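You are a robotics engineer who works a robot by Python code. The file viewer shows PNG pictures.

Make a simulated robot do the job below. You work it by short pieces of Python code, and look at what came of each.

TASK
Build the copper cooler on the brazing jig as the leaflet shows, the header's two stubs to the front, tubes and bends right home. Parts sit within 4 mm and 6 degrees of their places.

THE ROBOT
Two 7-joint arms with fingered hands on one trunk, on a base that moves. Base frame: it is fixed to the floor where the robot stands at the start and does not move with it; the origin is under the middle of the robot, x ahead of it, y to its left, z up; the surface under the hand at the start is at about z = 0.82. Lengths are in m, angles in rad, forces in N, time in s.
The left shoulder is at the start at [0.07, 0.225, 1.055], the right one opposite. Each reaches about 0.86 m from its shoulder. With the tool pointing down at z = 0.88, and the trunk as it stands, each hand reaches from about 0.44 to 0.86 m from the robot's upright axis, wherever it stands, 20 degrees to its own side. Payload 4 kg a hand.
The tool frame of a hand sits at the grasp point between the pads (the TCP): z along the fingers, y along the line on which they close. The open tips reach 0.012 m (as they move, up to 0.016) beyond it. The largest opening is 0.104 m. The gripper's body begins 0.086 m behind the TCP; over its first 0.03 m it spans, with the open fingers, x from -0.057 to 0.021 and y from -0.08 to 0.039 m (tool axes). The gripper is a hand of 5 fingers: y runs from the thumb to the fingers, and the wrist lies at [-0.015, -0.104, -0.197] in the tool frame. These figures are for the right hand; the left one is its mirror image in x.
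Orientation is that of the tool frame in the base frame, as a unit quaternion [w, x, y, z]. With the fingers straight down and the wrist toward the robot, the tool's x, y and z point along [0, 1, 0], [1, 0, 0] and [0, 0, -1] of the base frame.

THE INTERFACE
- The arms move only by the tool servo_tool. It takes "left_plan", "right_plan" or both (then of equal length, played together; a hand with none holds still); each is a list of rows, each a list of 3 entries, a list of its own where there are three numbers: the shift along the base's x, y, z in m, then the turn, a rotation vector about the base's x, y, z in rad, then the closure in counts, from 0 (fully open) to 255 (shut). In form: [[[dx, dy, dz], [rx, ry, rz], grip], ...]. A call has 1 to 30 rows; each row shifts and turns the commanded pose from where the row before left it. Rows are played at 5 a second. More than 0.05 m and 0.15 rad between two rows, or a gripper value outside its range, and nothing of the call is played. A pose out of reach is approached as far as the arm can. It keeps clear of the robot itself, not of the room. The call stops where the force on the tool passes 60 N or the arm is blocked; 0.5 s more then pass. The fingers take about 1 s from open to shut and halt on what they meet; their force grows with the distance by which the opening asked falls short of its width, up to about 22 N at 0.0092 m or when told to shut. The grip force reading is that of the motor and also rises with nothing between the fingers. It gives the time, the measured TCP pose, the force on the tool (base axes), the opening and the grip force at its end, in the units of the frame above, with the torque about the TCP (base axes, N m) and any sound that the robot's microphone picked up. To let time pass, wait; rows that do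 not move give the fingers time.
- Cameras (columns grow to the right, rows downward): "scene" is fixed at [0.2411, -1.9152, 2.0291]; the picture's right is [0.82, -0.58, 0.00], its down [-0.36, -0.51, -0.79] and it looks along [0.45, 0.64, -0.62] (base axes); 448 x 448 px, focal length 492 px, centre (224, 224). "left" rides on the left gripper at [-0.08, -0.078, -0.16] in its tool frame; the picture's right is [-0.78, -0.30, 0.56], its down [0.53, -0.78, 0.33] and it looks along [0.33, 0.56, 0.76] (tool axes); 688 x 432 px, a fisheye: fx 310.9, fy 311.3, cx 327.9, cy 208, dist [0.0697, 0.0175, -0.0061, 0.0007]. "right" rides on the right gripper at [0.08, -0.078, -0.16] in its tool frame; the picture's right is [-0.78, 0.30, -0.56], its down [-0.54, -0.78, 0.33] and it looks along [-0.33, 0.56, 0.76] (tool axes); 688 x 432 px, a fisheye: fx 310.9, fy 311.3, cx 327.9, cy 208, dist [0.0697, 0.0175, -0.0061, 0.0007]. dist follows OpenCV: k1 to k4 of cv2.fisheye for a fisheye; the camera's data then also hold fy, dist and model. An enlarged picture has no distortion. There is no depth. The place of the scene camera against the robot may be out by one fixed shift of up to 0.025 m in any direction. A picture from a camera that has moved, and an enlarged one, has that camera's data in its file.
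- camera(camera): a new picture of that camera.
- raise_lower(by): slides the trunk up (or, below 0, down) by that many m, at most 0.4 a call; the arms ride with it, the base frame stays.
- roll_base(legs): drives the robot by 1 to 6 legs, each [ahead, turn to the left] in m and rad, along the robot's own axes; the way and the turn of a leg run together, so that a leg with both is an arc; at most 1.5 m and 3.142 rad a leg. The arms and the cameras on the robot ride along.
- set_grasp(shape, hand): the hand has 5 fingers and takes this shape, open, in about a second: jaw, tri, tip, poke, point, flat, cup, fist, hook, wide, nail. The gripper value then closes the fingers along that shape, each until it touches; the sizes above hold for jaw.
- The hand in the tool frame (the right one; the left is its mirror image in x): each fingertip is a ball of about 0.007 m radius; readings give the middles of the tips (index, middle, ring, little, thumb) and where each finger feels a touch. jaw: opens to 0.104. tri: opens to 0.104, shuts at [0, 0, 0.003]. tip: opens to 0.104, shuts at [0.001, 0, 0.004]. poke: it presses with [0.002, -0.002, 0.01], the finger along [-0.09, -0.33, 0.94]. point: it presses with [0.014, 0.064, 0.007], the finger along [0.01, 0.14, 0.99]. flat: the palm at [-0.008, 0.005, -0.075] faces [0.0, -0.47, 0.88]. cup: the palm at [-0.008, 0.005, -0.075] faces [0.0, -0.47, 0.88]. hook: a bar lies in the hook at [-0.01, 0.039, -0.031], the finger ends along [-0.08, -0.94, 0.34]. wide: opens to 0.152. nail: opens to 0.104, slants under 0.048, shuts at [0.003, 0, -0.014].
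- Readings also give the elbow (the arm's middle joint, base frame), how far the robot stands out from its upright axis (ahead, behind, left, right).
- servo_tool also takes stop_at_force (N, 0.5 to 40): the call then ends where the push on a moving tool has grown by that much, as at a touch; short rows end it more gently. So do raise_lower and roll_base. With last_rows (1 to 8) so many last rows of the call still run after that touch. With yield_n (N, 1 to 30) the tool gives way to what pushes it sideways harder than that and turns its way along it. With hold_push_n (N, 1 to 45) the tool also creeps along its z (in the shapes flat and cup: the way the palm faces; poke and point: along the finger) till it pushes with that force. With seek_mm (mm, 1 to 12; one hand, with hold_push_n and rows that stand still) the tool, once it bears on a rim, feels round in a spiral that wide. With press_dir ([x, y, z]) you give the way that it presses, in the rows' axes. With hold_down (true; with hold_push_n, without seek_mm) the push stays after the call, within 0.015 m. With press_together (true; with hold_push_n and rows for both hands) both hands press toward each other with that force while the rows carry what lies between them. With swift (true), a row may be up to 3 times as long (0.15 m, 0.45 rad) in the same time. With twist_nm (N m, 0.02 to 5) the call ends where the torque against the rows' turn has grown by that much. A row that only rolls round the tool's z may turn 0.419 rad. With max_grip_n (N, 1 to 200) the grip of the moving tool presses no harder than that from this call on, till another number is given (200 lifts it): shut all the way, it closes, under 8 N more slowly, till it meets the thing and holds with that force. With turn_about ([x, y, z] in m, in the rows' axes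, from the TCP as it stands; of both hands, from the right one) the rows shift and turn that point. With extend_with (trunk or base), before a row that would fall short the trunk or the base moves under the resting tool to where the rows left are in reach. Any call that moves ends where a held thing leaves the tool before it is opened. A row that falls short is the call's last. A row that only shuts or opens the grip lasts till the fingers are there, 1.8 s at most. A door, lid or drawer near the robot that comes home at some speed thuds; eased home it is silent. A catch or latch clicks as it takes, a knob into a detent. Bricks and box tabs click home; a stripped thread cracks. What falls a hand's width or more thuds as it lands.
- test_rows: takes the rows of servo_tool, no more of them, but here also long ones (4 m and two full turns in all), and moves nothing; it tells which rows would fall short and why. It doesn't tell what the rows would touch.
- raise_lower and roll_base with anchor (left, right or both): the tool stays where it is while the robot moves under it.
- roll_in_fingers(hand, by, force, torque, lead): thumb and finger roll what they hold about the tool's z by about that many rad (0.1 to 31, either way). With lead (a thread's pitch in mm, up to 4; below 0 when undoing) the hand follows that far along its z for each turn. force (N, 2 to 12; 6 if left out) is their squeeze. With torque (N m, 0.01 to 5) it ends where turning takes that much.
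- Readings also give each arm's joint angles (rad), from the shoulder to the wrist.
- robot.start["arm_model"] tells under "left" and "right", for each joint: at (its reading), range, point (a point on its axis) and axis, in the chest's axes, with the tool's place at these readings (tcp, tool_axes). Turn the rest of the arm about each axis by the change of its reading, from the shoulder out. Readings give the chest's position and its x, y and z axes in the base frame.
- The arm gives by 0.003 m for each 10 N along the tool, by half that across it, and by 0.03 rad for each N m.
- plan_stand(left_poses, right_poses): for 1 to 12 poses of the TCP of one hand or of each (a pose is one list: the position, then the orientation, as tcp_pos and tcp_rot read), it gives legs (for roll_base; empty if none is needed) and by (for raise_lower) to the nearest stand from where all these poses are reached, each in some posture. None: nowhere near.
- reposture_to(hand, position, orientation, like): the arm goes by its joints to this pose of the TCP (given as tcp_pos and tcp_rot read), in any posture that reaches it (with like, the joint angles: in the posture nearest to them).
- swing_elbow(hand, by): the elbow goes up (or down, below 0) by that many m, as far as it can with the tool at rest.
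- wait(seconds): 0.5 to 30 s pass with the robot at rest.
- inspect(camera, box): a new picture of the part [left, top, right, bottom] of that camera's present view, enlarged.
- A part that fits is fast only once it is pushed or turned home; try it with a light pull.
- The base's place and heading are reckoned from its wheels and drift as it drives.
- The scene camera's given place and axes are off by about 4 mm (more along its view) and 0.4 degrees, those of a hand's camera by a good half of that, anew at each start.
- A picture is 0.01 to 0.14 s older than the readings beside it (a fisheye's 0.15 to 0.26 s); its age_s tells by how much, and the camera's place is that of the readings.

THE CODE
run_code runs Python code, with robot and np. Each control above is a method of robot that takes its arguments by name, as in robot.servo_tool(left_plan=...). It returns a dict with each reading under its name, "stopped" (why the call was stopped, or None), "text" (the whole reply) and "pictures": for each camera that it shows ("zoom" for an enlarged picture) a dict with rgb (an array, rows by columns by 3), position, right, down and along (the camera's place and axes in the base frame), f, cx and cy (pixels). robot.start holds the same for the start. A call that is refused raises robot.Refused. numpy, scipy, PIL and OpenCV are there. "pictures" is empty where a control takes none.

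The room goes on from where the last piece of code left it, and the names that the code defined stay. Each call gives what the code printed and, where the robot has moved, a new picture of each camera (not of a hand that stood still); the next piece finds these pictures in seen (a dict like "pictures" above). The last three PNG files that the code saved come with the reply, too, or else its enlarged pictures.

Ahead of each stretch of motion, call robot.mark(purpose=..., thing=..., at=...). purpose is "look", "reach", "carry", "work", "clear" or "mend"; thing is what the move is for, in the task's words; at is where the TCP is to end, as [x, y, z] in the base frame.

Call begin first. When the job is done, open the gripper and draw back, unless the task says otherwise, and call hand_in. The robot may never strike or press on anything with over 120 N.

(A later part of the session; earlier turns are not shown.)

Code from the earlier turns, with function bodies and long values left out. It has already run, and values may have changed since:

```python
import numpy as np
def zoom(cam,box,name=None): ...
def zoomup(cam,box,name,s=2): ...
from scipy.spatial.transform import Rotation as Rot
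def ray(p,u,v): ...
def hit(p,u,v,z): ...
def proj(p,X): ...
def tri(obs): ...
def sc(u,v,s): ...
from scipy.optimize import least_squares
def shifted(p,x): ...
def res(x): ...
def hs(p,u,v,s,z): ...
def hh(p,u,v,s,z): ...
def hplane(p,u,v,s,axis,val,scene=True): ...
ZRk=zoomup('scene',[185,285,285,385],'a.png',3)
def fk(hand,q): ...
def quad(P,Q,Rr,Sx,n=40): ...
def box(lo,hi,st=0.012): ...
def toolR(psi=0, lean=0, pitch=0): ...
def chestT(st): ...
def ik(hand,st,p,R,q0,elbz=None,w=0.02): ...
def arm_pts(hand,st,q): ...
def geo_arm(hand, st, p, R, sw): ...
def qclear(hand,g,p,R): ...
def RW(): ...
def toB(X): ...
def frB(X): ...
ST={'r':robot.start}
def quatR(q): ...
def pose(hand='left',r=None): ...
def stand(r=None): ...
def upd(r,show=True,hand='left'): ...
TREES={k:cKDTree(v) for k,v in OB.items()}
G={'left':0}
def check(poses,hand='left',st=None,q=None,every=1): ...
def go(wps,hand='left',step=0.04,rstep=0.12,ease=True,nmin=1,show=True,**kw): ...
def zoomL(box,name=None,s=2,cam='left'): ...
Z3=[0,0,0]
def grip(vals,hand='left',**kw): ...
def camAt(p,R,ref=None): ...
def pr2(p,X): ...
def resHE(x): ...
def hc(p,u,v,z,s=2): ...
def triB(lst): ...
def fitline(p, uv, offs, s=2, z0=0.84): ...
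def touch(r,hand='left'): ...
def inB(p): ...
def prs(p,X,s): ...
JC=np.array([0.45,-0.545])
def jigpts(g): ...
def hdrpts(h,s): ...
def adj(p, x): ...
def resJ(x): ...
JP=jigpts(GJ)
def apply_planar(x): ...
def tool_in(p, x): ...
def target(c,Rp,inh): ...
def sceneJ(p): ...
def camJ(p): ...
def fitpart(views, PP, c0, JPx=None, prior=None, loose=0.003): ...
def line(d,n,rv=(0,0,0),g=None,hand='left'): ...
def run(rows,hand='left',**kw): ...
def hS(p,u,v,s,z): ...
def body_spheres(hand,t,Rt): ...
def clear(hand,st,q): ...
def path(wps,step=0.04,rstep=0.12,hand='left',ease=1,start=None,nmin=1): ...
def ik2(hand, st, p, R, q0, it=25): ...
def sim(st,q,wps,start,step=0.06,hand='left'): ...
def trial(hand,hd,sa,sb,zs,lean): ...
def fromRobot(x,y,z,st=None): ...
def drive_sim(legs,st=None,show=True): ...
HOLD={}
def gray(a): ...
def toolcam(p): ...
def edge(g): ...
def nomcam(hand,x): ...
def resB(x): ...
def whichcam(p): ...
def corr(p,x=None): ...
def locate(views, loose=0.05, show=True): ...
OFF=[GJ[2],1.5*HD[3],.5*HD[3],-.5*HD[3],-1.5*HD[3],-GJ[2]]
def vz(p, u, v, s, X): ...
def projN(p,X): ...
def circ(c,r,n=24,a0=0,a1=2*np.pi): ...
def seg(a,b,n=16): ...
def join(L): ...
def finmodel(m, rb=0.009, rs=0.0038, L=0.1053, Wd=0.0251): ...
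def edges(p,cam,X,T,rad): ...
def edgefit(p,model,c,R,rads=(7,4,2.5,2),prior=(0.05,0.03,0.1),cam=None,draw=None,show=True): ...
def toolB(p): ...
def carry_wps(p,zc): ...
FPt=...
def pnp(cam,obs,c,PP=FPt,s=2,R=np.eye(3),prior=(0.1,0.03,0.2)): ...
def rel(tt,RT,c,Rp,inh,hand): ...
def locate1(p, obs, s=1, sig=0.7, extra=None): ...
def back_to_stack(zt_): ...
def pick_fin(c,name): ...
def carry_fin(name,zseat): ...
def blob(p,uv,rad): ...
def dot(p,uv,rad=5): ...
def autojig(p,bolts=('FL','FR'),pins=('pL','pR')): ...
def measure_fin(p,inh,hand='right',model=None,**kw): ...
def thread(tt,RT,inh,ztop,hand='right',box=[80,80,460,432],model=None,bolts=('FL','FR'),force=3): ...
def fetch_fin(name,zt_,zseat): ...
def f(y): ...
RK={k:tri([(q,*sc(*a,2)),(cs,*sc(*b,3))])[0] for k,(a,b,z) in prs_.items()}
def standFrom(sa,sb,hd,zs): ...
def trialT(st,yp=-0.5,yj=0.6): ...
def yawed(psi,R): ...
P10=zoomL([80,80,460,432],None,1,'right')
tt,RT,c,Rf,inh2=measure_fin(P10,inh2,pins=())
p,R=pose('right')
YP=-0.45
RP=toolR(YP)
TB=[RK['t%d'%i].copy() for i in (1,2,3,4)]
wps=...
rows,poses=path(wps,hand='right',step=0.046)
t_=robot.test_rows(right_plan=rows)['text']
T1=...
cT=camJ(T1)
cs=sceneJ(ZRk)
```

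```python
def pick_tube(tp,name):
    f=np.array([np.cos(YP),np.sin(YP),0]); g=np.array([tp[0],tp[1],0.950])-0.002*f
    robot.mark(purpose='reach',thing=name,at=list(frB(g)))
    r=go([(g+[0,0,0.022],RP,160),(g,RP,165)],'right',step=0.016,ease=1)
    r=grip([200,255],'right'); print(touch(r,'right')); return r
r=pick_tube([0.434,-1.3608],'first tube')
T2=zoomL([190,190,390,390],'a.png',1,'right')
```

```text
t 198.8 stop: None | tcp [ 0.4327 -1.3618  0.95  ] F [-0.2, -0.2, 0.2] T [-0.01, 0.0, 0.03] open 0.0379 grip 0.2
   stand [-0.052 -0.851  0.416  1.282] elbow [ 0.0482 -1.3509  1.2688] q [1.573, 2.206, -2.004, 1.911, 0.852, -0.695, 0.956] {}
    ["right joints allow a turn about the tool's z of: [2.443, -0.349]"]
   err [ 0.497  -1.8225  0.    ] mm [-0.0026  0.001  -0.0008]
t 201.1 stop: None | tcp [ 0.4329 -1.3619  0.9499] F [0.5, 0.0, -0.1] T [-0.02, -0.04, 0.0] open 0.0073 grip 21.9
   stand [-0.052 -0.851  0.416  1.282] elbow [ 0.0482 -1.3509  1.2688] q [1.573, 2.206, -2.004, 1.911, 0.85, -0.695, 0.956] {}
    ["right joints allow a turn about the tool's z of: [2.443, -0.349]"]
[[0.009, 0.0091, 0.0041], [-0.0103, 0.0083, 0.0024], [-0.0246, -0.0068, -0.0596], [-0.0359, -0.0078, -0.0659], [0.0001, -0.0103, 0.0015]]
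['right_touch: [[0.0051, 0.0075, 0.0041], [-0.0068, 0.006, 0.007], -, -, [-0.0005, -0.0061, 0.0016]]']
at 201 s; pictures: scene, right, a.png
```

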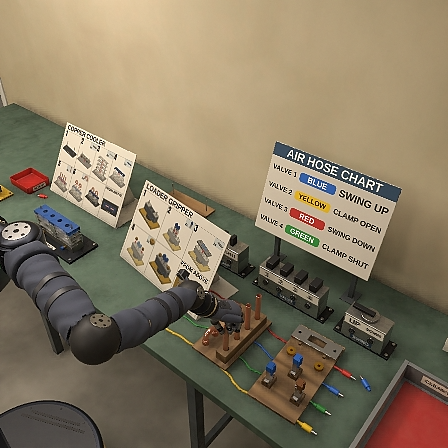

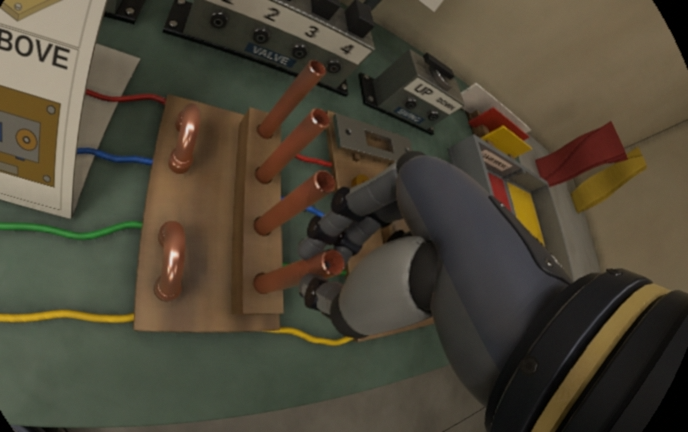

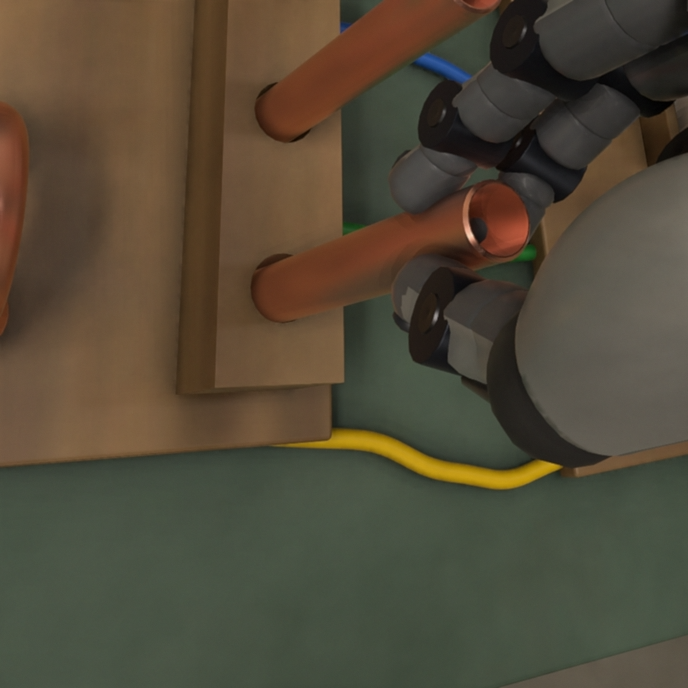

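```python
YJ=0.35; RJt=toolR(YJ); ZP=0.9267
HB=[JC[1]+o for o in OFF[1:5]]
def carry_tube(k,name):
    p,R=pose('right'); f=np.array([np.cos(YJ),np.sin(YJ),0]); e=np.array([JC[0],HB[k],1.062])-0.002*f
    robot.mark(purpose='carry',thing=name,at=list(frB(e-[0,0,0.10])))
    wps=[(p+[0,0,0.03],RP,255),(p+[0,0,0.055],RP,255),([0.55*p[0]+0.45*0.46,-1.30,1.06],RP,255),([0.50,-1.0,1.08],toolR(-0.1),255),([0.495,HB[k]-0.11,1.087],toolR(0.25),255),(e+[0.006,-0.005,0.014],RJt,255),(e,RJt,255)]
    rows,poses=path(wps,hand='right',step=0.04,ease=3); t_=robot.test_rows(right_plan=rows[:30])['text']; print(len(rows),t_[:60]); assert t_.startswith('every')
    return go(wps,'right',step=0.04,ease=3)
r=carry_tube(0,'first tube')
T3=zoomL([150,190,390,430],'a.png',2,'right')
T3L=zoomL([235,40,335,140],'b.png',1,'left')
```

```text
28 every row is in reach
right fingertips at the last pose, as 
t 207.2 stop: None | tcp [ 0.4491 -0.4787  1.0613] F [0.2, 0.0, -0.8] T [0.01, -0.04, 0.02] open 0.0048 grip 16.6
   stand [-0.052 -0.851  0.416  1.282] elbow [ 0.3722 -0.8356  1.2655] q [1.511, -0.129, -1.557, 1.154, 0.873, -1.431, 1.395] {}
    ["right joints allow a turn about the tool's z of: [0.524, -1.92]"]
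   err [ 0.9785  0.8226 -0.7   ] mm [0.0028 0.0001 0.    ]
at 207 s; pictures: scene, right, a.png, b.png
```

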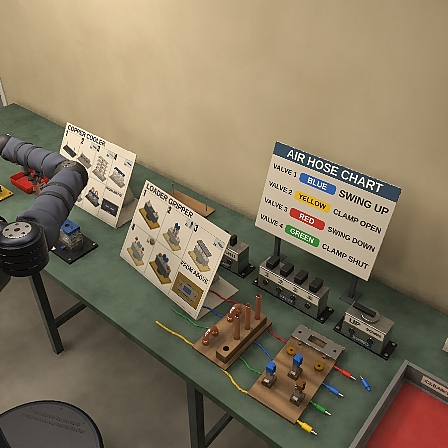

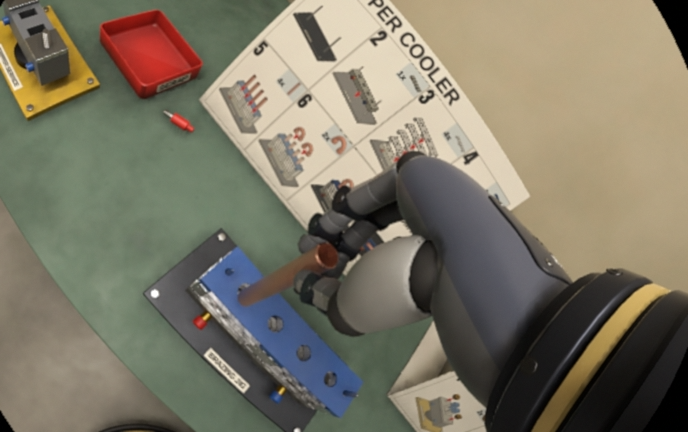

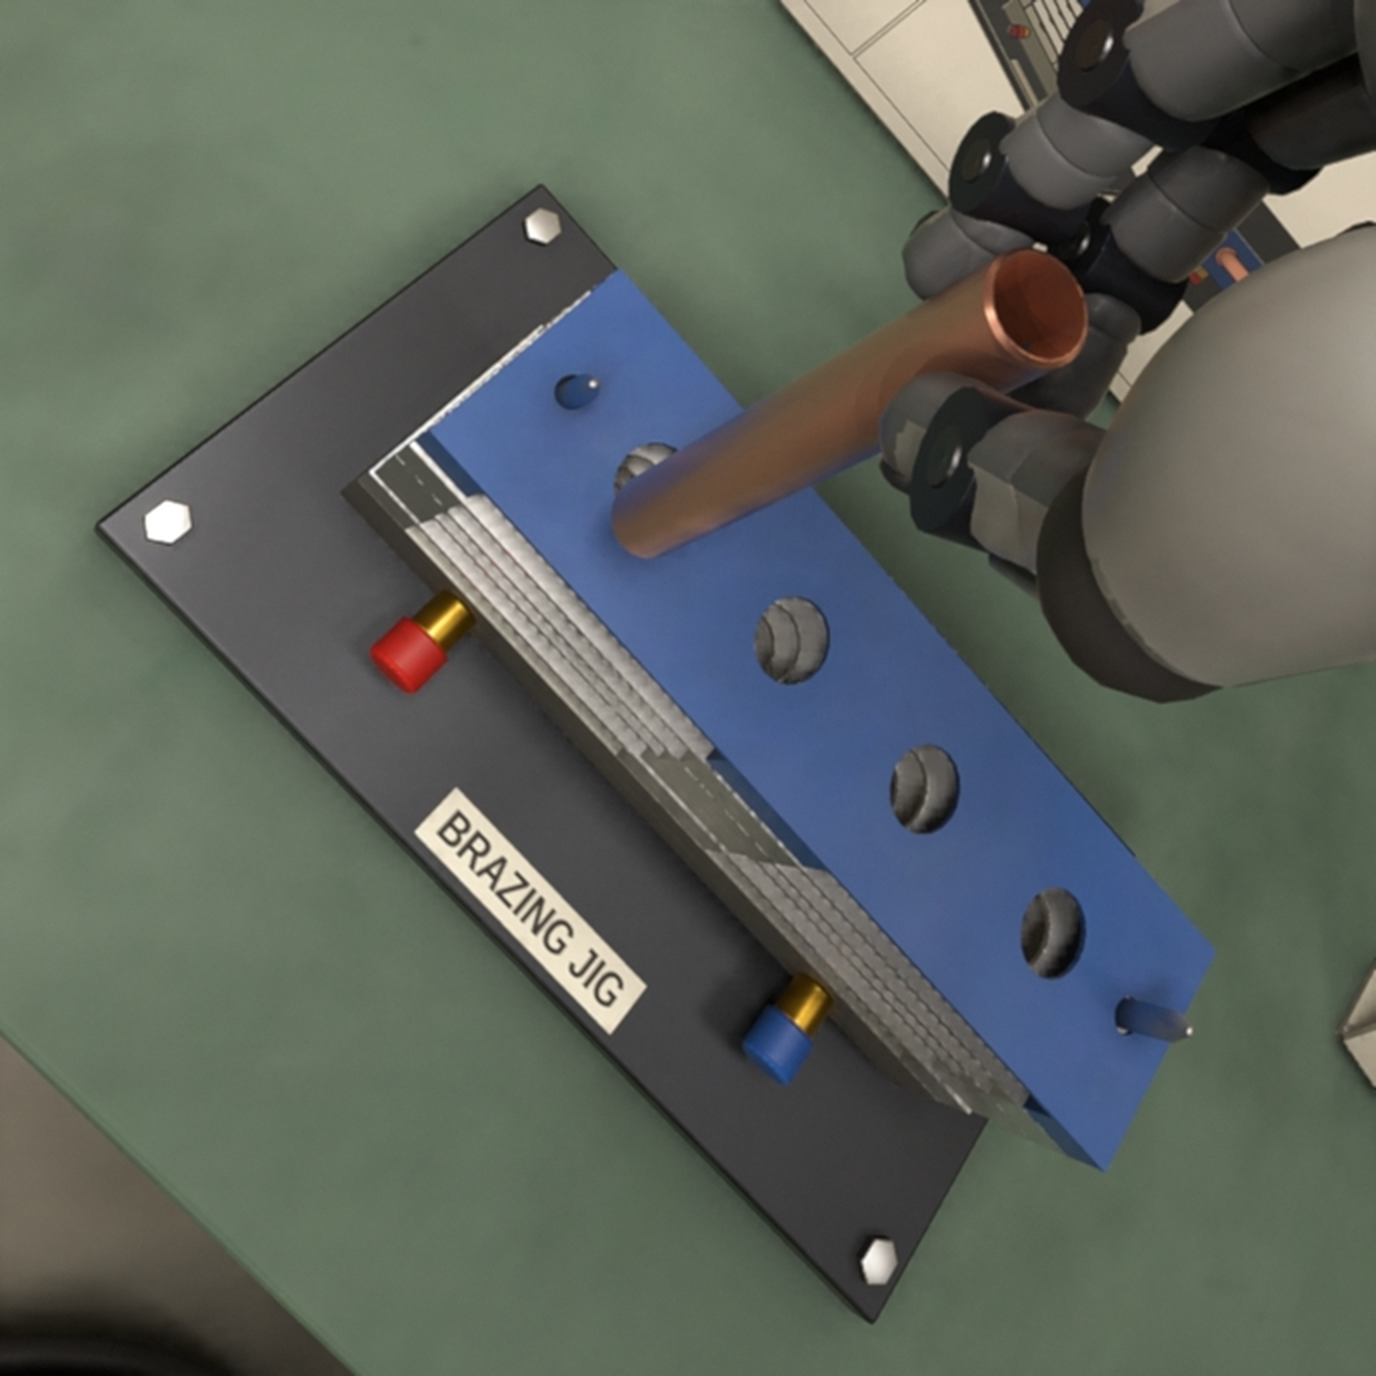

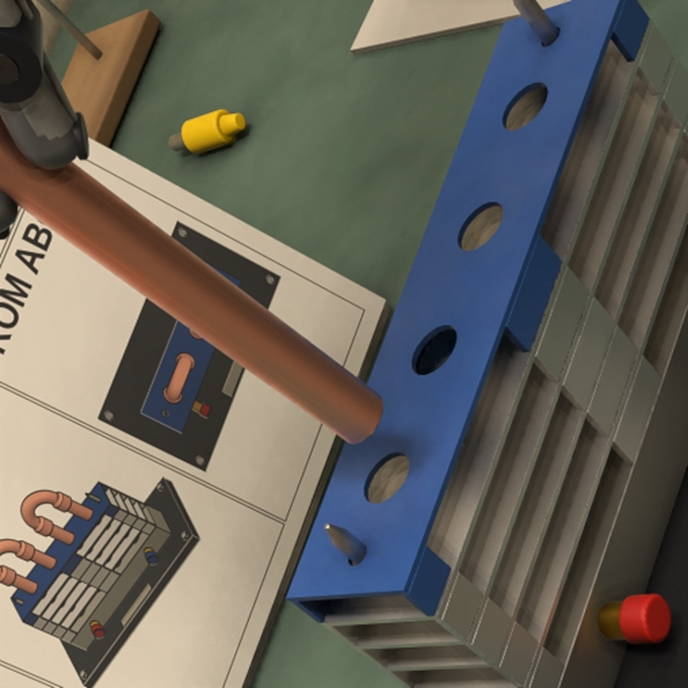

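```python
print(pose('right'))
print(JP)
print(RJt, RP)
```

```text
(array([ 0.4491, -0.4787,  1.0613]), array([[-0.3429,  0.9394, -0.0001],
       [ 0.9394,  0.3429,  0.0028],
       [ 0.0027,  0.0009, -1.    ]]))
{'FL': [np.float64(0.39507463027225537), np.float64(-0.4194987881254931), np.float64(0.835799250896469)], 'BL': [np.float64(0.505386009122321), np.float64(-0.4194987881254931), np.float64(0.835799250896469)], 'BR': [np.float64(0.505386009122321), np.float64(-0.670501211874507), np.float64(0.835799250896469)], 'FR': [np.float64(0.39507463027225537), np.float64(-0.670501211874507), np.float64(0.835799250896469)], 'pL': [np.float64(0.45), np.float64(-0.4527080510911183), np.float64(0.9404558019512655)], 'pR': [np.float64(0.45), np.float64(-0.6372919489088817), np.float64(0.947019852745318)], 'pLb': [np.float64(0.45), np.float64(-0.4527080510911183), np.float64(0.8324574992648633)], 'pRb': [np.float64(0.45), np.float64(-0.6372919489088817), np.float64(0.8324574992648633)], 'Hhl': [np.float64(0.45), np.float64(-0.4527080510911183), np.float64(0.8557613894443373)], 'Hh1': [np.float64(0.45), np.float64(-0.478825901549535), np.float64(0.8557613894443373)], 'Hh2': [np.float64(0.45), np.float64(-0.5229419671831784), np.float64(0.8557613894443373)], 'Hh3': [np.float64(0.45), np.float64(-0.5670580328168217), np.float64(0.8557613894443373)], 'Hh4': [np.float64(0.45), np.float64(-0.611174098450465), np.float64(0.8557613894443373)], 'Hhr': [np.float64(0.45), np.float64(-0.6372919489088817), np.float64(0.8557613894443373)], 'HcFL': [np.float64(0.42518703700613), np.float64(-0.4399956633321557), np.float64(0.8557613894443373)], 'HcFR': [np.float64(0.42518703700613), np.float64(-0.6500043366678444), np.float64(0.8557613894443373)], 'HcBR': [np.float64(0.47481296299387005), np.float64(-0.6500043366678444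), np.float64(0.8557613894443373)], 'HcBL': [np.float64(0.47481296299387005), np.float64(-0.4399956633321557), np.float64(0.8557613894443373)], 'HbFR': [np.float64(0.42518703700613), np.float64(-0.6500043366678444), np.float64(0.8324574992648633)], 'HbBR': [np.float64(0.47481296299387005), np.float64(-0.6500043366678444), np.float64(0.8324574992648633)], 'HbFL': [np.float64(0.42518703700613), np.float64(-0.4399956633321557), np.float64(0.8324574992648633)]}
[[-0.3429  0.9394  0.    ]
 [ 0.9394  0.3429  0.    ]
 [ 0.      0.     -1.    ]] [[ 0.435   0.9004  0.    ]
 [ 0.9004 -0.435   0.    ]
 [ 0.      0.     -1.    ]]
at 207 s; pictures: none, as the robot has not moved
```

```python
from PIL import Image
pR_=robot.camera(camera='right')['pictures']['right']
Image.fromarray(pR_['rgb']).resize((1376,864),Image.LANCZOS).save('full_r.png')
T3=zoomL([150,190,390,430],'t3.png',2,'right')
T3L=zoomL([215,10,365,160],'t3l.png',2,'left')
print(T3['rgb'].shape,T3L['rgb'].shape)
```

```text
(688, 688, 3) (688, 688, 3)
at 207 s; pictures: full_r.png, t3.png, t3l.png
```

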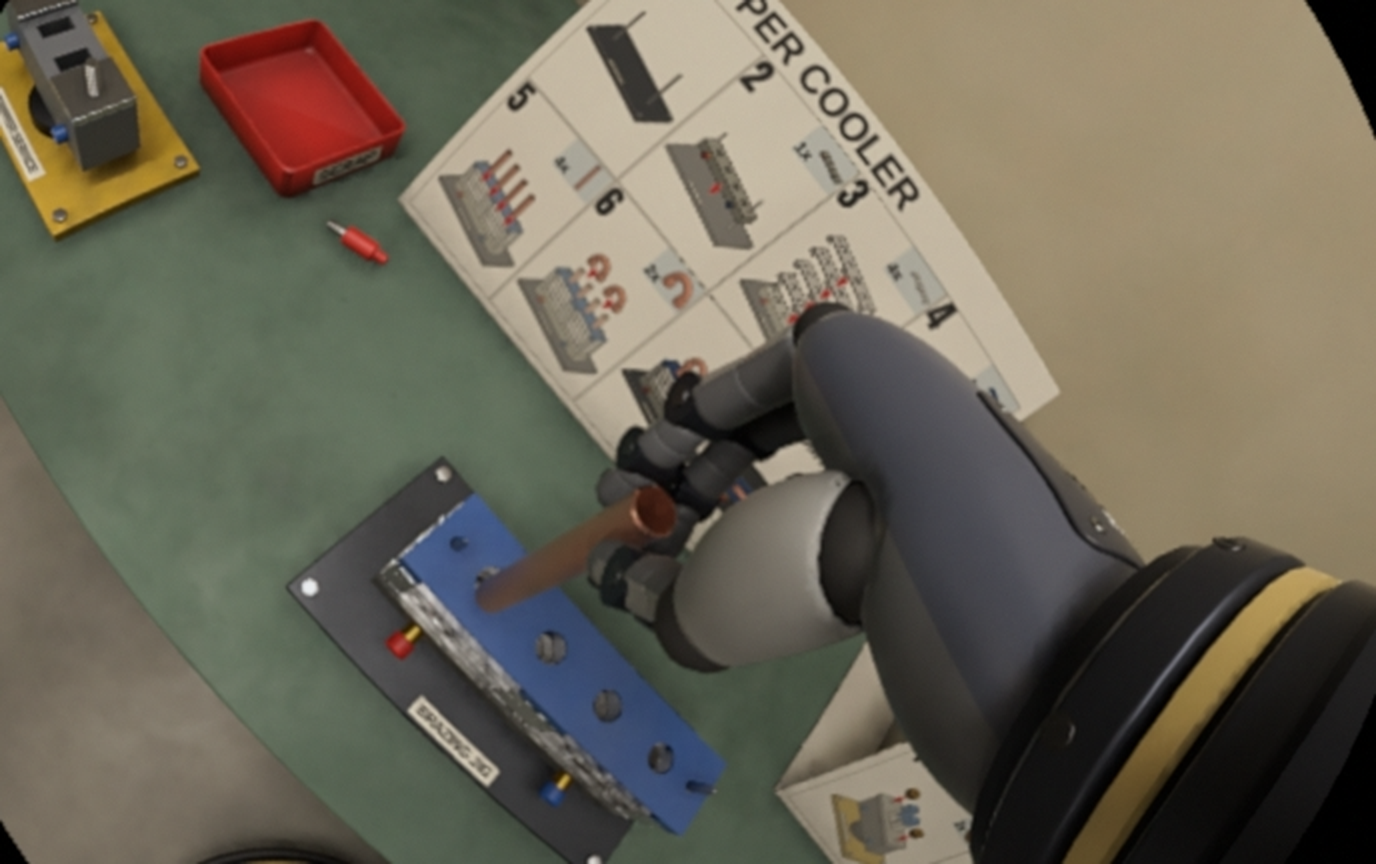

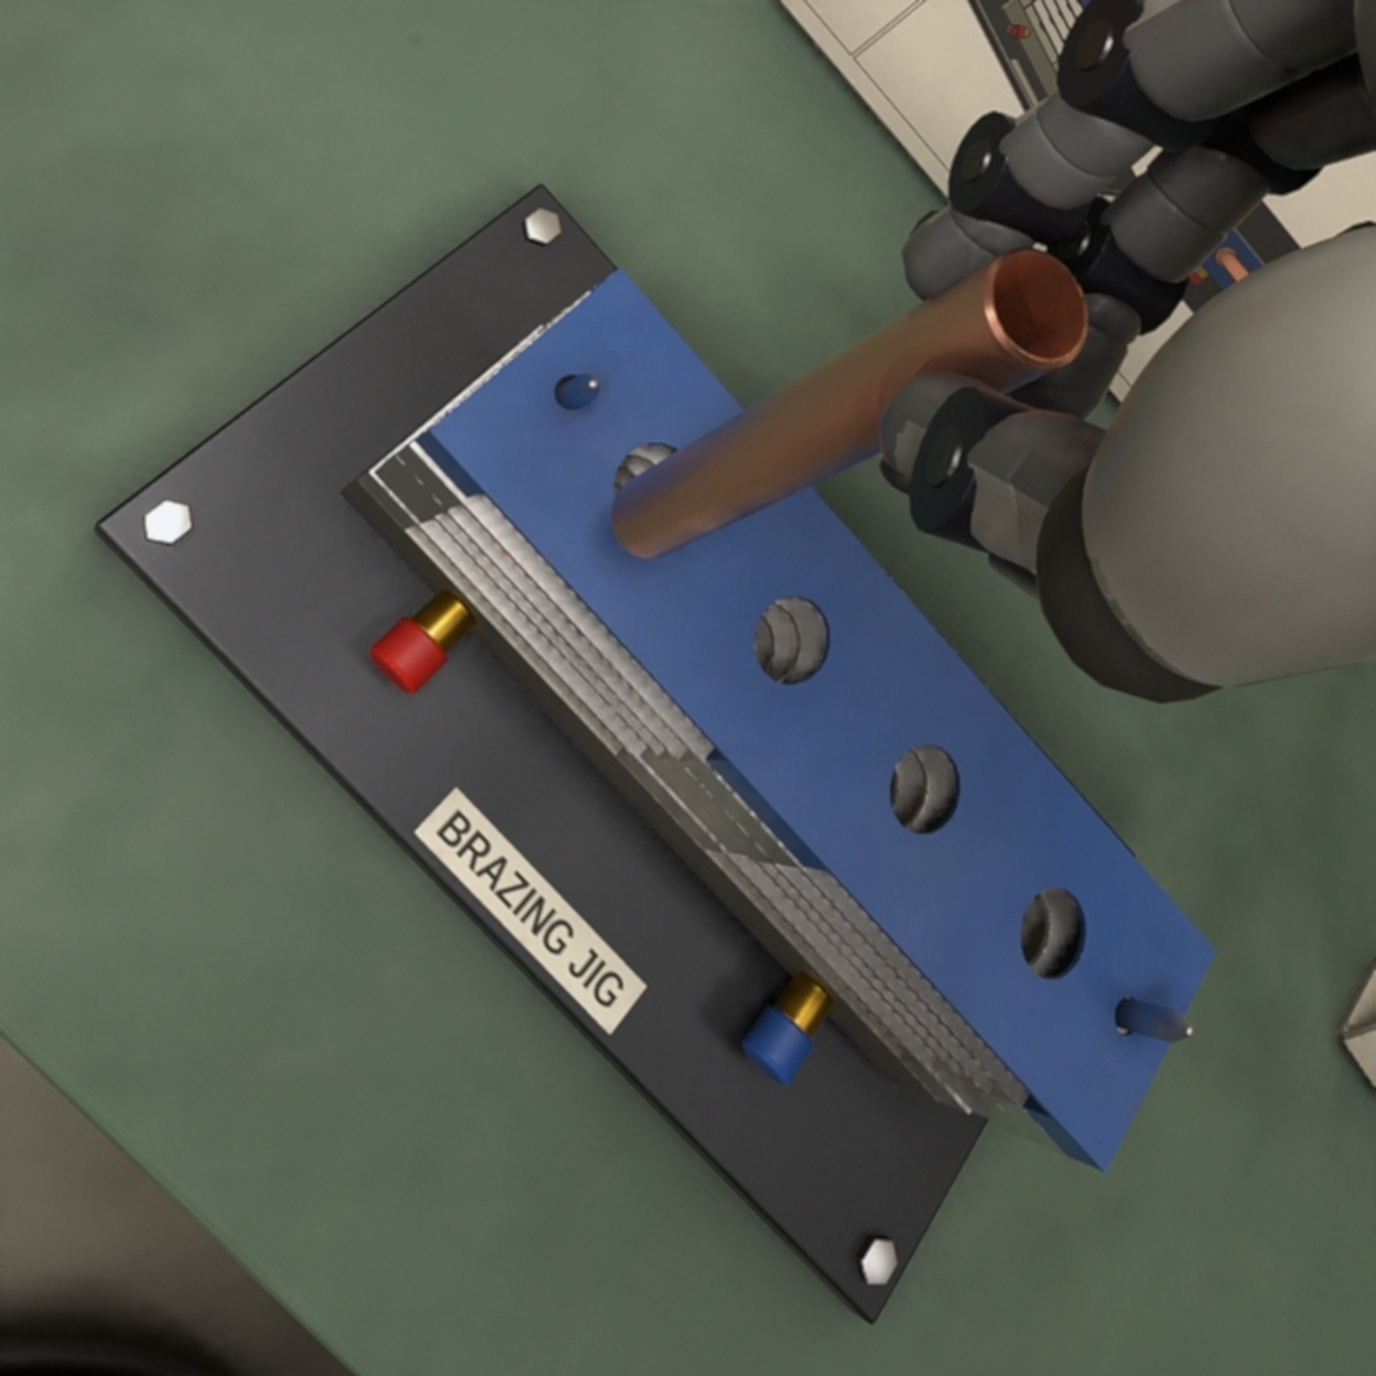

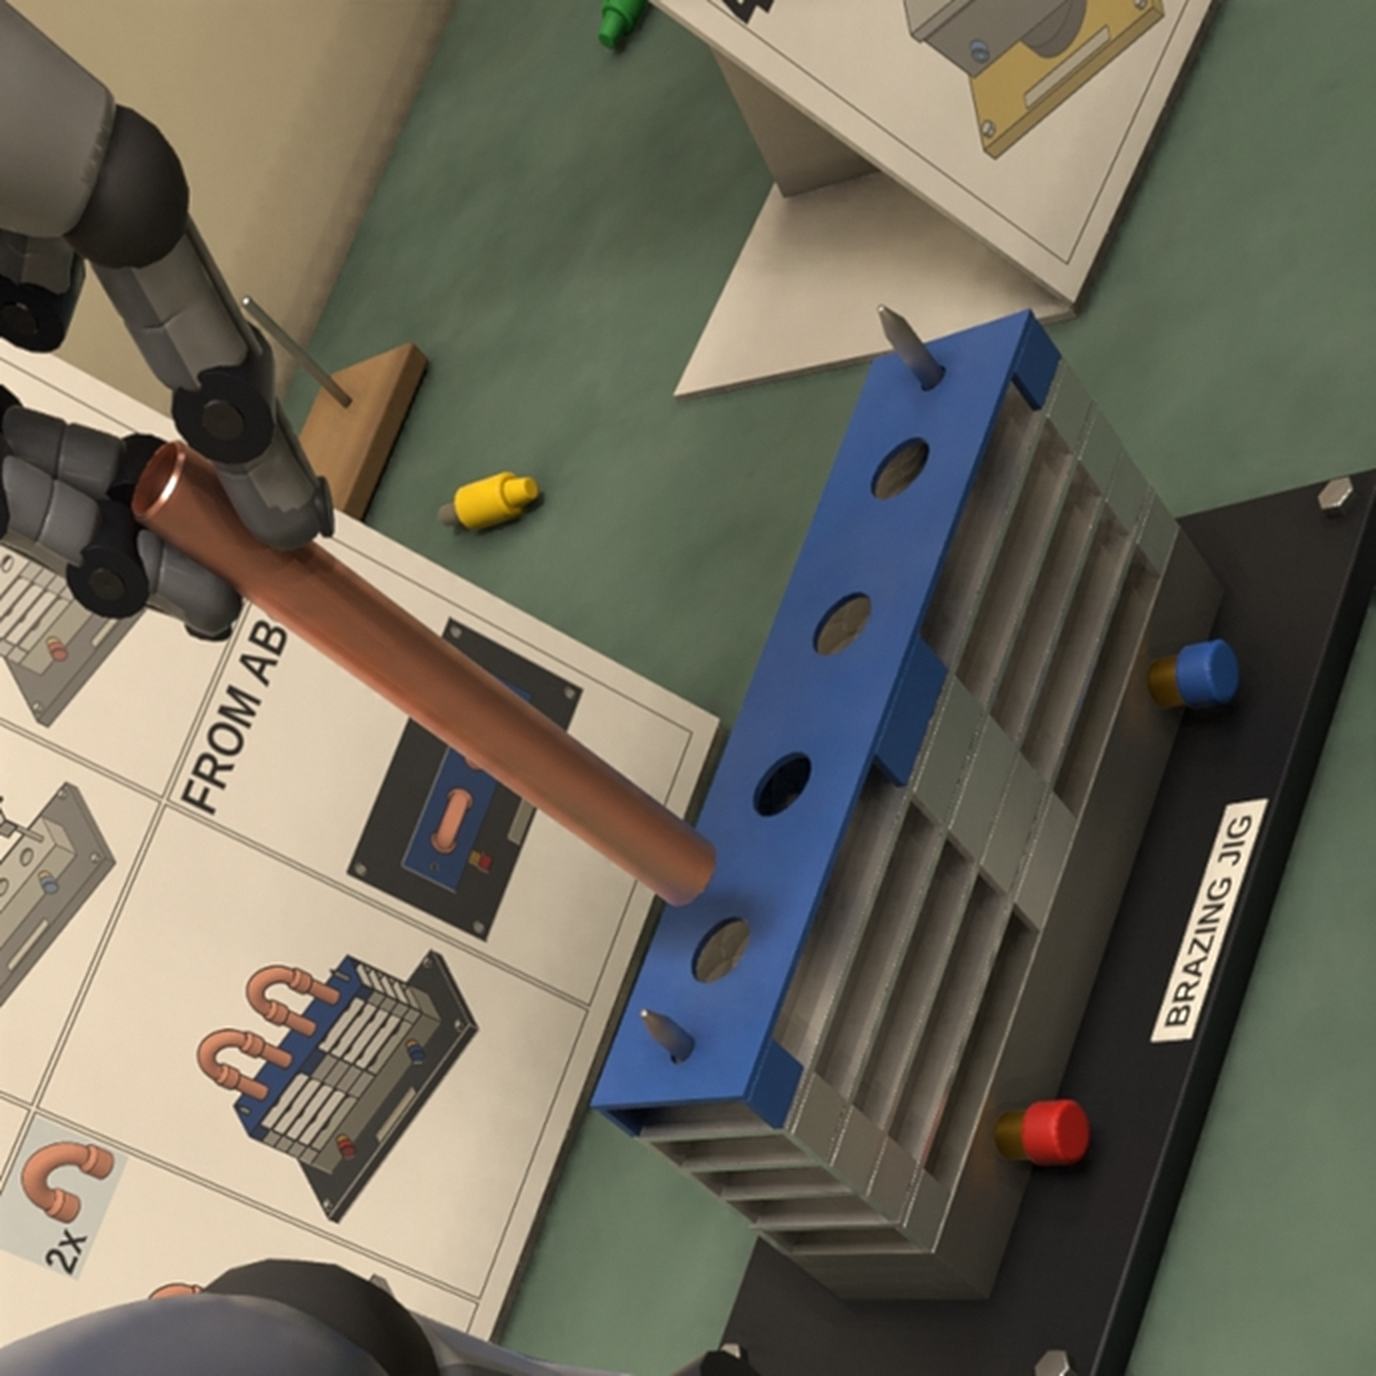

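```python
for k in range(4): JP['P%d'%(k+1)]=[0.45,JP['Hh%d'%(k+1)][1],0.9267]
xr=locate1(T3,dict(FL=(168,521),BL=(542,226),FR=(879,1260),pL=(593,384),pR=(1189,1031),P2=(791,640),P3=(924,788),P4=(1052,932)),2)
xl=locate1(T3L,dict(FR=(1336,494),pL=(644,1015),pR=(881,308),P1=(721,949),P2=(782,783),P3=(842,623),P4=(900,467)),2)
cR=adj(camJ(T3),xr); cL=adj(camJ(T3L),xl)
top,e1=tri([(cR,*sc(1036,307,2)),(cL,*sc(160,481,2))]); bot,e2=tri([(cR,*sc(648,517,2)),(cL,*sc(688,868,2))])
print(top,e1,bot,e2,np.linalg.norm(top-bot))
print(tool_in(T3,xr), toolB(T3)[0])
print(ST['r']['right_fingertips'])
```

```text
cam corr [ 0.0009 -0.0009  0.0004  0.001  -0.0011  0.0022] [-0.  -0.3 -0.1 -0.3 -0.2 -0.1 -0.8 -0.3 -1.3 -0.6  0.7  0.8  0.8  0.7  1.   0. ]
  cam corr [-0.0009  0.0015 -0.0005  0.0008  0.0013 -0.    ] [ 0.2 -0.3 -0.2 -0.   0.1  0.5  0.2 -0.   0.2  0.1 -0.1 -0.1 -0.3 -0. ]
[ 0.4499 -0.4724  1.0772] [np.float64(6.959453290435657e-05), np.float64(6.959453290430166e-05)] [ 0.4361 -0.4782  0.9535] [np.float64(0.0010587593370814726), np.float64(0.0010587593370815162)] 0.1245991461790147
(array([ 0.4501, -0.4794,  1.0617]), array([[-0.345 ,  0.9386,  0.0009],
       [ 0.9386,  0.3449,  0.0039],
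       [ 0.0033,  0.0022, -1.    ]])) [ 0.4491 -0.4787  1.0613]
[[0.0107, 0.0113, 0.0046], [-0.0091, 0.0047, 0.0026], [-0.0247, -0.0055, -0.066], [-0.037, -0.0051, -0.0711], [0.0013, -0.0106, 0.0024]]
at 207 s; pictures: none, as the robot has not moved
```

```python
from PIL import ImageDraw
def tube_model(cam,top,bot,r,t0=0.05,t1=0.72,n=26,rim=True,end=True):
    ax=(top-bot)/np.linalg.norm(top-bot); v=cam['position']-bot; v=v-ax*(v@ax); d=np.linalg.norm(v); v/=d; w=np.cross(ax,v)
    al=np.arccos(r/d); X=[];T=[]
    for sg in(1,-1):
        o=r*(np.cos(al)*v+sg*np.sin(al)*w)
        for t in np.linspace(t0,t1,n): X.append(bot+(top-bot)*t+o); T.append(ax)
    if end:
        for a in np.linspace(-1.1,1.1,12): X.append(bot+r*(np.cos(a)*v+np.sin(a)*w)); T.append(-np.sin(a)*v+np.cos(a)*w)
    if rim:
        for a in np.pi+np.linspace(-1.3,1.3,12): X.append(top+r*(np.cos(a)*v+np.sin(a)*w)); T.append(-np.sin(a)*v+np.cos(a)*w)
    return np.array(X),np.array(T)
def fit_tube(L,top,bot,r=0.0078,rads=(7,4,2.5,2),draw=None,fixr=False,length=None):
    # L: list of (picture, camera, kwargs)
    x=np.r_[top,bot,r]; x0=x.copy()
    for rad in rads:
        O=[edges(p,cam,*tube_model(cam,x[:3],x[3:6],x[6],**kw),rad) for p,cam,kw in L]
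        def f(y):
            res=[(((projN(cam,tube_model(cam,y[:3],y[3:6],y[6],**kw)[0])-E)*n).sum(1))[ok] for (p,cam,kw),(E,n,ok) in zip(L,O)]
            ex=[(y[:6]-x0[:6])/0.02,[(y[6]-r)/(0.00003 if fixr else 0.002)]]
            if length: ex.append([(np.linalg.norm(y[:3]-y[3:6])-length)/0.0001])
            return np.concatenate(res+ex)
        s=least_squares(f,x,loss='soft_l1' if rad>3 else 'cauchy',f_scale=0.6,x_scale=0.001); x=s.x
    e=s.fun[:-8]; ax=x[:3]-x[3:6]; ln=np.linalg.norm(ax)
    print('top',x[:3],'bot',x[3:6],'r',round(x[6],5),'len',round(ln,4),'tilt',np.degrees(ax[:2]/ln),'med',round(float(np.median(abs(e))),2),'in',round(float((abs(e)<1).mean()),2))
    if draw:
        ims=[]
        for p,cam,kw in L:
            im=Image.fromarray(p['rgb']); d=ImageDraw.Draw(im)
            for u,v in projN(cam,tube_model(cam,x[:3],x[3:6],x[6],**kw)[0]): d.ellipse([u-1,v-1,u+1,v+1],fill=(255,255,0))
            ims.append(np.array(im))
        Image.fromarray(np.hstack(ims)).save(draw)
    return x[:3],x[3:6],x[6]
top,bot,rt=fit_tube([(T3,cR,dict(t1=0.6)),(T3L,cL,dict())],top,bot,draw='tf.png')
```

```text
top [ 0.4482 -0.4722  1.0789] bot [ 0.4381 -0.4778  0.9508] r 0.00775 len 0.1287 tilt [4.48   2.5125] med 0.37 in 0.77
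at 207 s; pictures: tf.png
```

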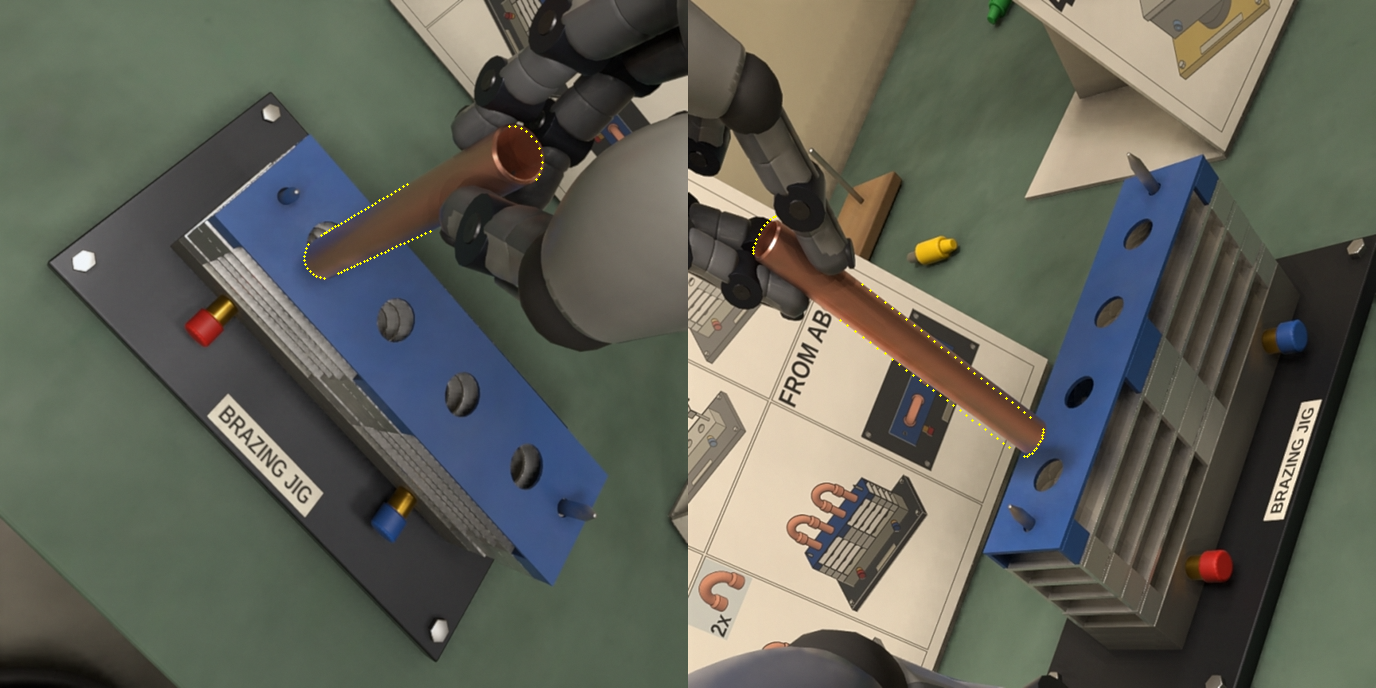

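```python
La=zoomL([220,40,280,100],'la.png',1,'left')
Lb=zoomL([280,110,380,210],'lb.png',1,'left')
Ra=zoomL([230,230,350,330],'ra.png',1,'right')
print(La['rgb'].shape,Lb['rgb'].shape,Ra['rgb'].shape)
for n,p_,x_ in(('la',La,xl),('lb',Lb,xl),('ra',Ra,xr)):
    cm=adj(camJ(p_),x_); print(n,{k:np.round(proj(cm,JP[k]),1) for k in('FL','BL','pL','P1')},'top',proj(cm,top),'bot',proj(cm,bot))
```

```text
(688, 688, 3) (688, 688, 3) (688, 688, 3)
la {'FL': array([1074.8, 1176.2]), 'BL': array([ 721.1, 1167.8]), 'pL': array([629. , 788.9]), 'P1': array([714.3, 717.2])} top [ 99.316  199.4194] bot [675.4457 644.5925]
lb {'FL': array([350.8, 347. ]), 'BL': array([ 65.5, 340.2]), 'pL': array([-8.7, 34.7]), 'P1': array([ 60.1, -23.2])} top [-435.9026 -440.7489] bot [ 28.7275 -81.731 ]
ra {'FL': array([-469.,  444.]), 'BL': array([-26.1,  94.6]), 'pL': array([ 32.7, 281.6]), 'P1': array([107.3, 406.2])} top [558.1209 197.4817] bot [102.1834 437.307 ]
at 207 s; pictures: la.png, lb.png, ra.png
```

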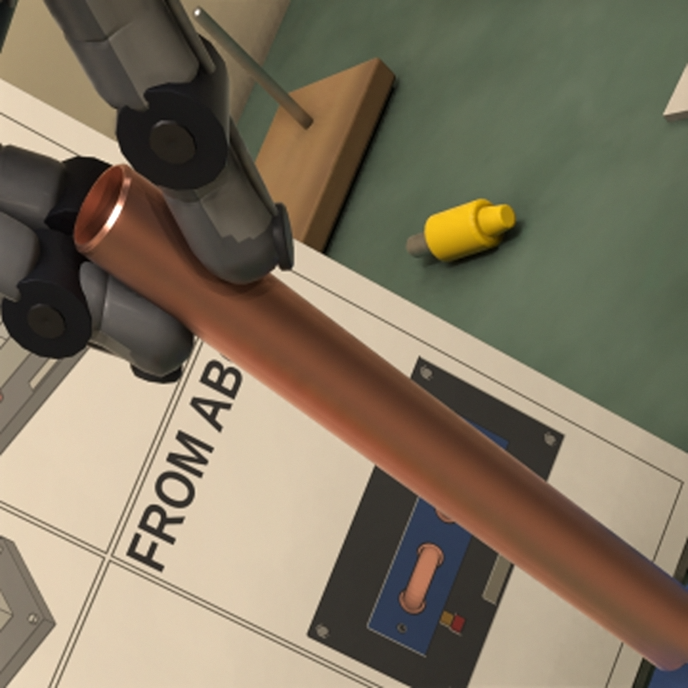

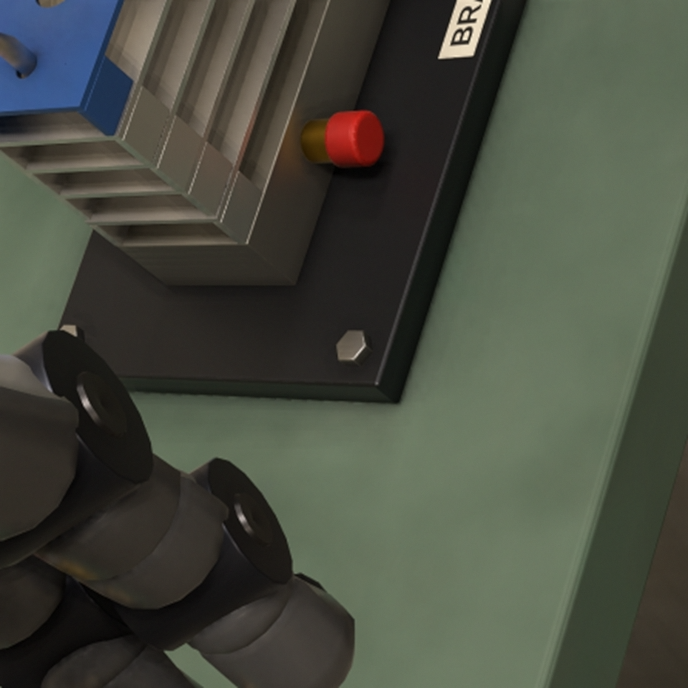

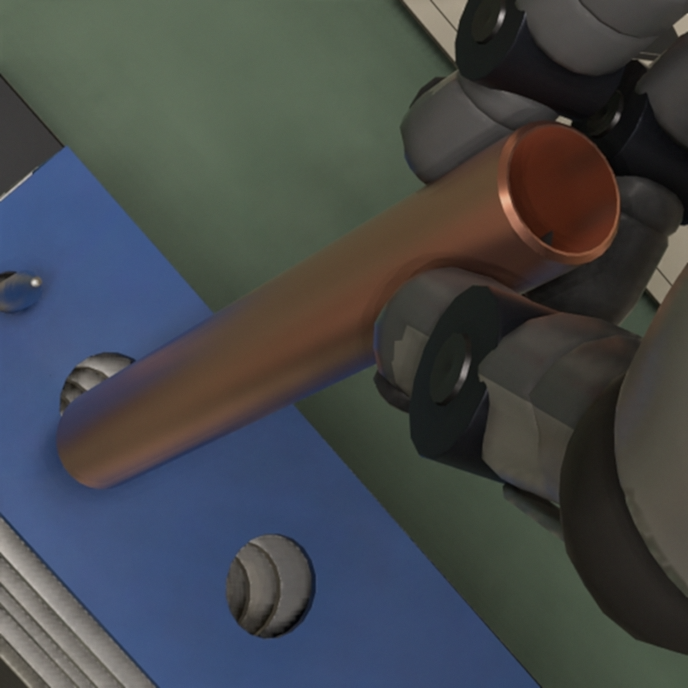

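```python
cLa=adj(camJ(La),xl); cRa=adj(camJ(Ra),xr)
top0,e1=tri([(cRa,560,194),(cLa,104,208)]); print(top0,e1)
top,bot,rt=fit_tube([(Ra,cRa,dict(t1=0.6)),(La,cLa,dict(t0=0.1,end=False)),(T3L,cL,dict(rim=False))],top0,np.array([0.4375,-0.478,0.952]),r=0.0075,rads=(9,6,4,2.5,2),draw='tf.png')
```

```text
[ 0.4499 -0.4726  1.077 ] [np.float64(3.583188916611154e-05), np.float64(3.5831889165835046e-05)]
top [ 0.4492 -0.4721  1.0788] bot [ 0.4336 -0.4754  0.9657] r 0.0076 len 0.1143 tilt [7.8207 1.6436] med 0.55 in 0.77
at 207 s; pictures: none, as the robot has not moved
```

```python
Lc=zoomL([262,80,312,130],'lc.png',1,'left')
Rc=zoomL([225,275,275,325],'rc.png',1,'right')
cLc=adj(camJ(Lc),xl); cRc=adj(camJ(Rc),xr)
print(cL['position'],cR['position'])
for cm in(cLc,cRc): print({k:np.round(proj(cm,JP[k]),1) for k in('pL','P1','P2')}, cm['f'])
```

```text
[ 0.0438 -0.2249  1.237 ] [ 0.3516 -0.4301  1.222 ]
{'pL': array([279.9, 436.8]), 'P1': array([365.2, 365.1]), 'P2': array([431.7, 184.6])} 2566.5
{'pL': array([205.6,  80.3]), 'P1': array([320.2, 271.5]), 'P2': array([571. , 549.9])} 2566.5
at 207 s; pictures: lc.png, rc.png
```

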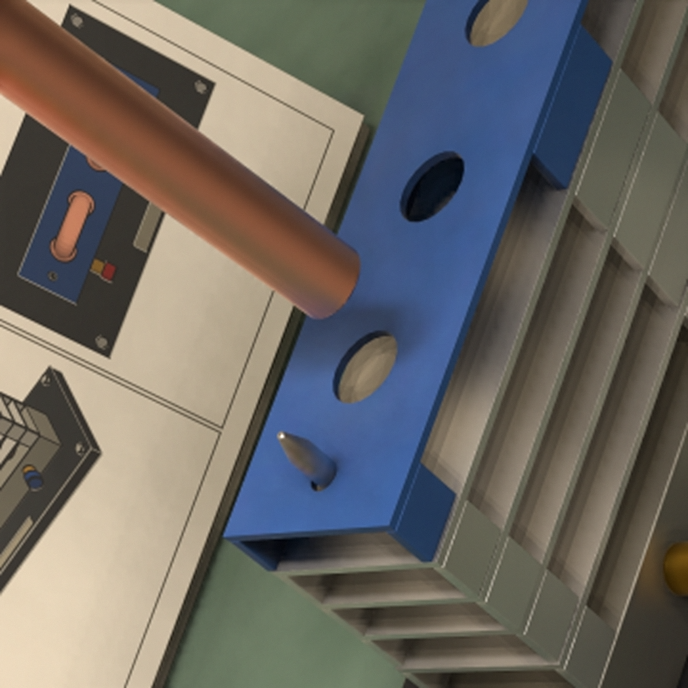

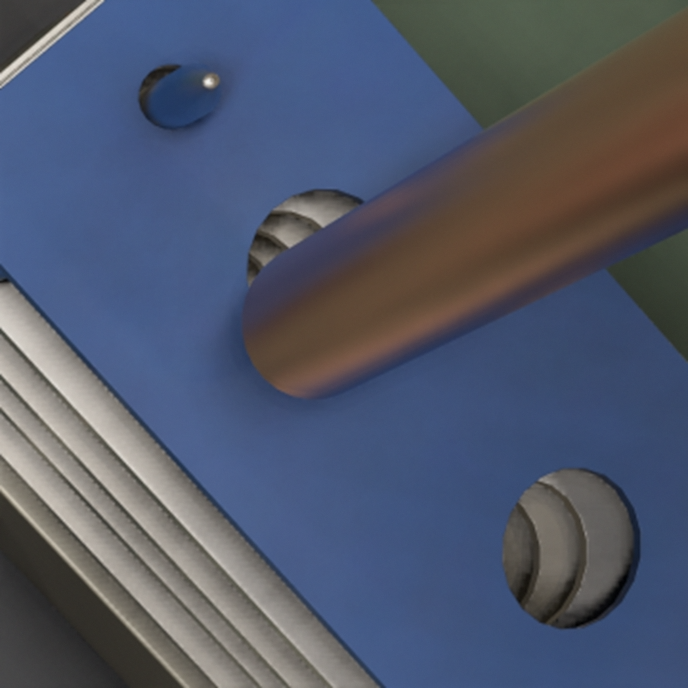

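```python
def arcres(cam,c,ax,r,pts):
    u=np.cross(ax,[1,0,0]); u/=np.linalg.norm(u); w=np.cross(ax,u); t=np.linspace(0,2*np.pi,720)
    uv=projN(cam,c+r*(np.outer(np.cos(t),u)+np.outer(np.sin(t),w))); cc=uv.mean(0); out=[]
    for q in np.array(pts,float):
        j=np.linalg.norm(uv-q,axis=1).argmin(); tn=uv[(j+1)%719]-uv[j-1 if j else 718]; n=np.array([-tn[1],tn[0]]); n/=np.linalg.norm(n); out.append((q-uv[j])@n)
    return out
def lineres(cam,top,bot,r,pts):
    ax=(top-bot)/np.linalg.norm(top-bot); out=[]
    for q in pts:
        d=ray(cam,*q); n=np.cross(d,ax); n/=np.linalg.norm(n); out.append((abs((bot-cam['position'])@n)-r)*cam['f']/np.linalg.norm((top+bot)/2-cam['position']))
    return out
def ff(y):
    t,b,r=y[:3],y[3:6],y[6]; ax=(t-b)/np.linalg.norm(t-b)
    return np.r_[arcres(cRc,b,ax,r,[(243,325),(250,360),(270,386),(305,398),(250,290)]),arcres(cLc,b,ax,r,[(359,268),(355,288),(342,307),(320,318),(353,251)]),
      lineres(cRc,t,b,r,[(365,203),(485,130),(340,391),(606,271),(687,233)]),lineres(cLc,t,b,r,[(150,95),(340,237),(100,170),(290,303)]),
      lineres(cLa,t,b,r,[(280,277),(200,337)]),lineres(cRa,t,b,r,[(430,183),(370,370)]),proj(cRa,t)-(560,194),proj(cLa,t)-(104,208)]
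s=least_squares(ff,np.r_[top0,0.4361,-0.4782,0.9535,0.0076],x_scale=0.001,diff_step=1e-5); y=s.x
top,bot,rt=y[:3],y[3:6],y[6]; ax=top-bot; print(top,bot,rt,np.linalg.norm(ax),np.degrees(ax[:2]/np.linalg.norm(ax))); print(np.round(s.fun,1))
```

```text
[ 0.4495 -0.4725  1.0773] [ 0.4381 -0.4785  0.9507] 0.007918729660230469 0.1272646116377068 [5.131  2.6778]
[-1.  -0.2 -0.1 -3.8 -0.1  3.8  3.7  1.6 -5.4  5.7  2.1  2.3 -7.3  0.   0.6  3.2  8.  -1.  -7.1  2.6 -1.3  1.8  0.6 -1.   0.9 -0.4 -1.3]
at 207 s; pictures: none, as the robot has not moved
```

```python
def upright(top,bot,tJ,goal):
    # rigid move (jig frame) that stands the tube upright with its end at goal; returns the pose to command
    ax=(top-bot)/np.linalg.norm(top-bot); rv=np.cross(ax,[0,0,1.]); Rq=Rot.from_rotvec(rv/max(np.linalg.norm(rv),1e-9)*np.arcsin(np.linalg.norm(rv))).as_matrix()
    p,R=pose('right'); return p+(np.array(goal)+Rq@(tJ-bot)-tJ),Rq@R
tJ=tool_in(T3,xr)[0]
pt,Rt_=upright(top,bot,tJ,[0.45,JP['P1'][1],0.9315]); print(pt,Rt_)
p,R=pose('right')
print(check([(pt-[0,0,0.093],Rt_)],'right'))
robot.mark(purpose='carry',thing='first tube',at=list(frB(pt-[0,0,0.09])))
r=go([(pt,Rt_,255)],'right',step=0.008,rstep=0.04,ease=1); print(touch(r,'right'),r['right_fingertips'])
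T4=zoomL([150,190,390,430],'t4.png',2,'right')
Lc=zoomL([262,80,312,130],'lc2.png',1,'left')
```

```text
[ 0.451  -0.4843  1.0425] [[-0.3437  0.9348  0.0894]
 [ 0.9389  0.3405  0.0496]
 [ 0.0159  0.101  -0.9948]]
0 [ 0.451 -0.484  0.95 ] e0.000 elb [ 0.37 -0.85  1.2 ] [ 1.3 -0.1 -1.7  1.1  0.6 -1.3  1.6] {}
[ 1.3348 -0.124  -1.7299  1.1471  0.6382 -1.2704  1.5828]
t 208.5 stop: None | tcp [ 0.451  -0.4827  1.0448] F [0.7, 0.4, -1.3] T [-0.03, 0.02, 0.02] open 0.0049 grip 18.2
   stand [-0.052 -0.851  0.416  1.284] elbow [ 0.384  -0.8506  1.2536] q [1.485, -0.089, -1.628, 1.258, 0.757, -1.401, 1.517] {}
    ["right joints allow a turn about the tool's z of: [0.698, -2.094]"]
   err [0.0041 1.5108 2.2681] mm [-0.0023 -0.0006 -0.0012]
['right_touch: [[0.0087, 0.0067, 0.0039], [-0.0047, 0.0045, 0.0034], -, -, [0.0015, -0.0059, 0.0021]]'] [[0.0122, 0.0088, 0.0039], [-0.0091, 0.0057, 0.0033], [-0.0247, -0.0055, -0.066], [-0.037, -0.0051, -0.0711], [-0.0008, -0.0094, 0.0018]]
at 208 s; pictures: scene, right, t4.png, lc2.png
```

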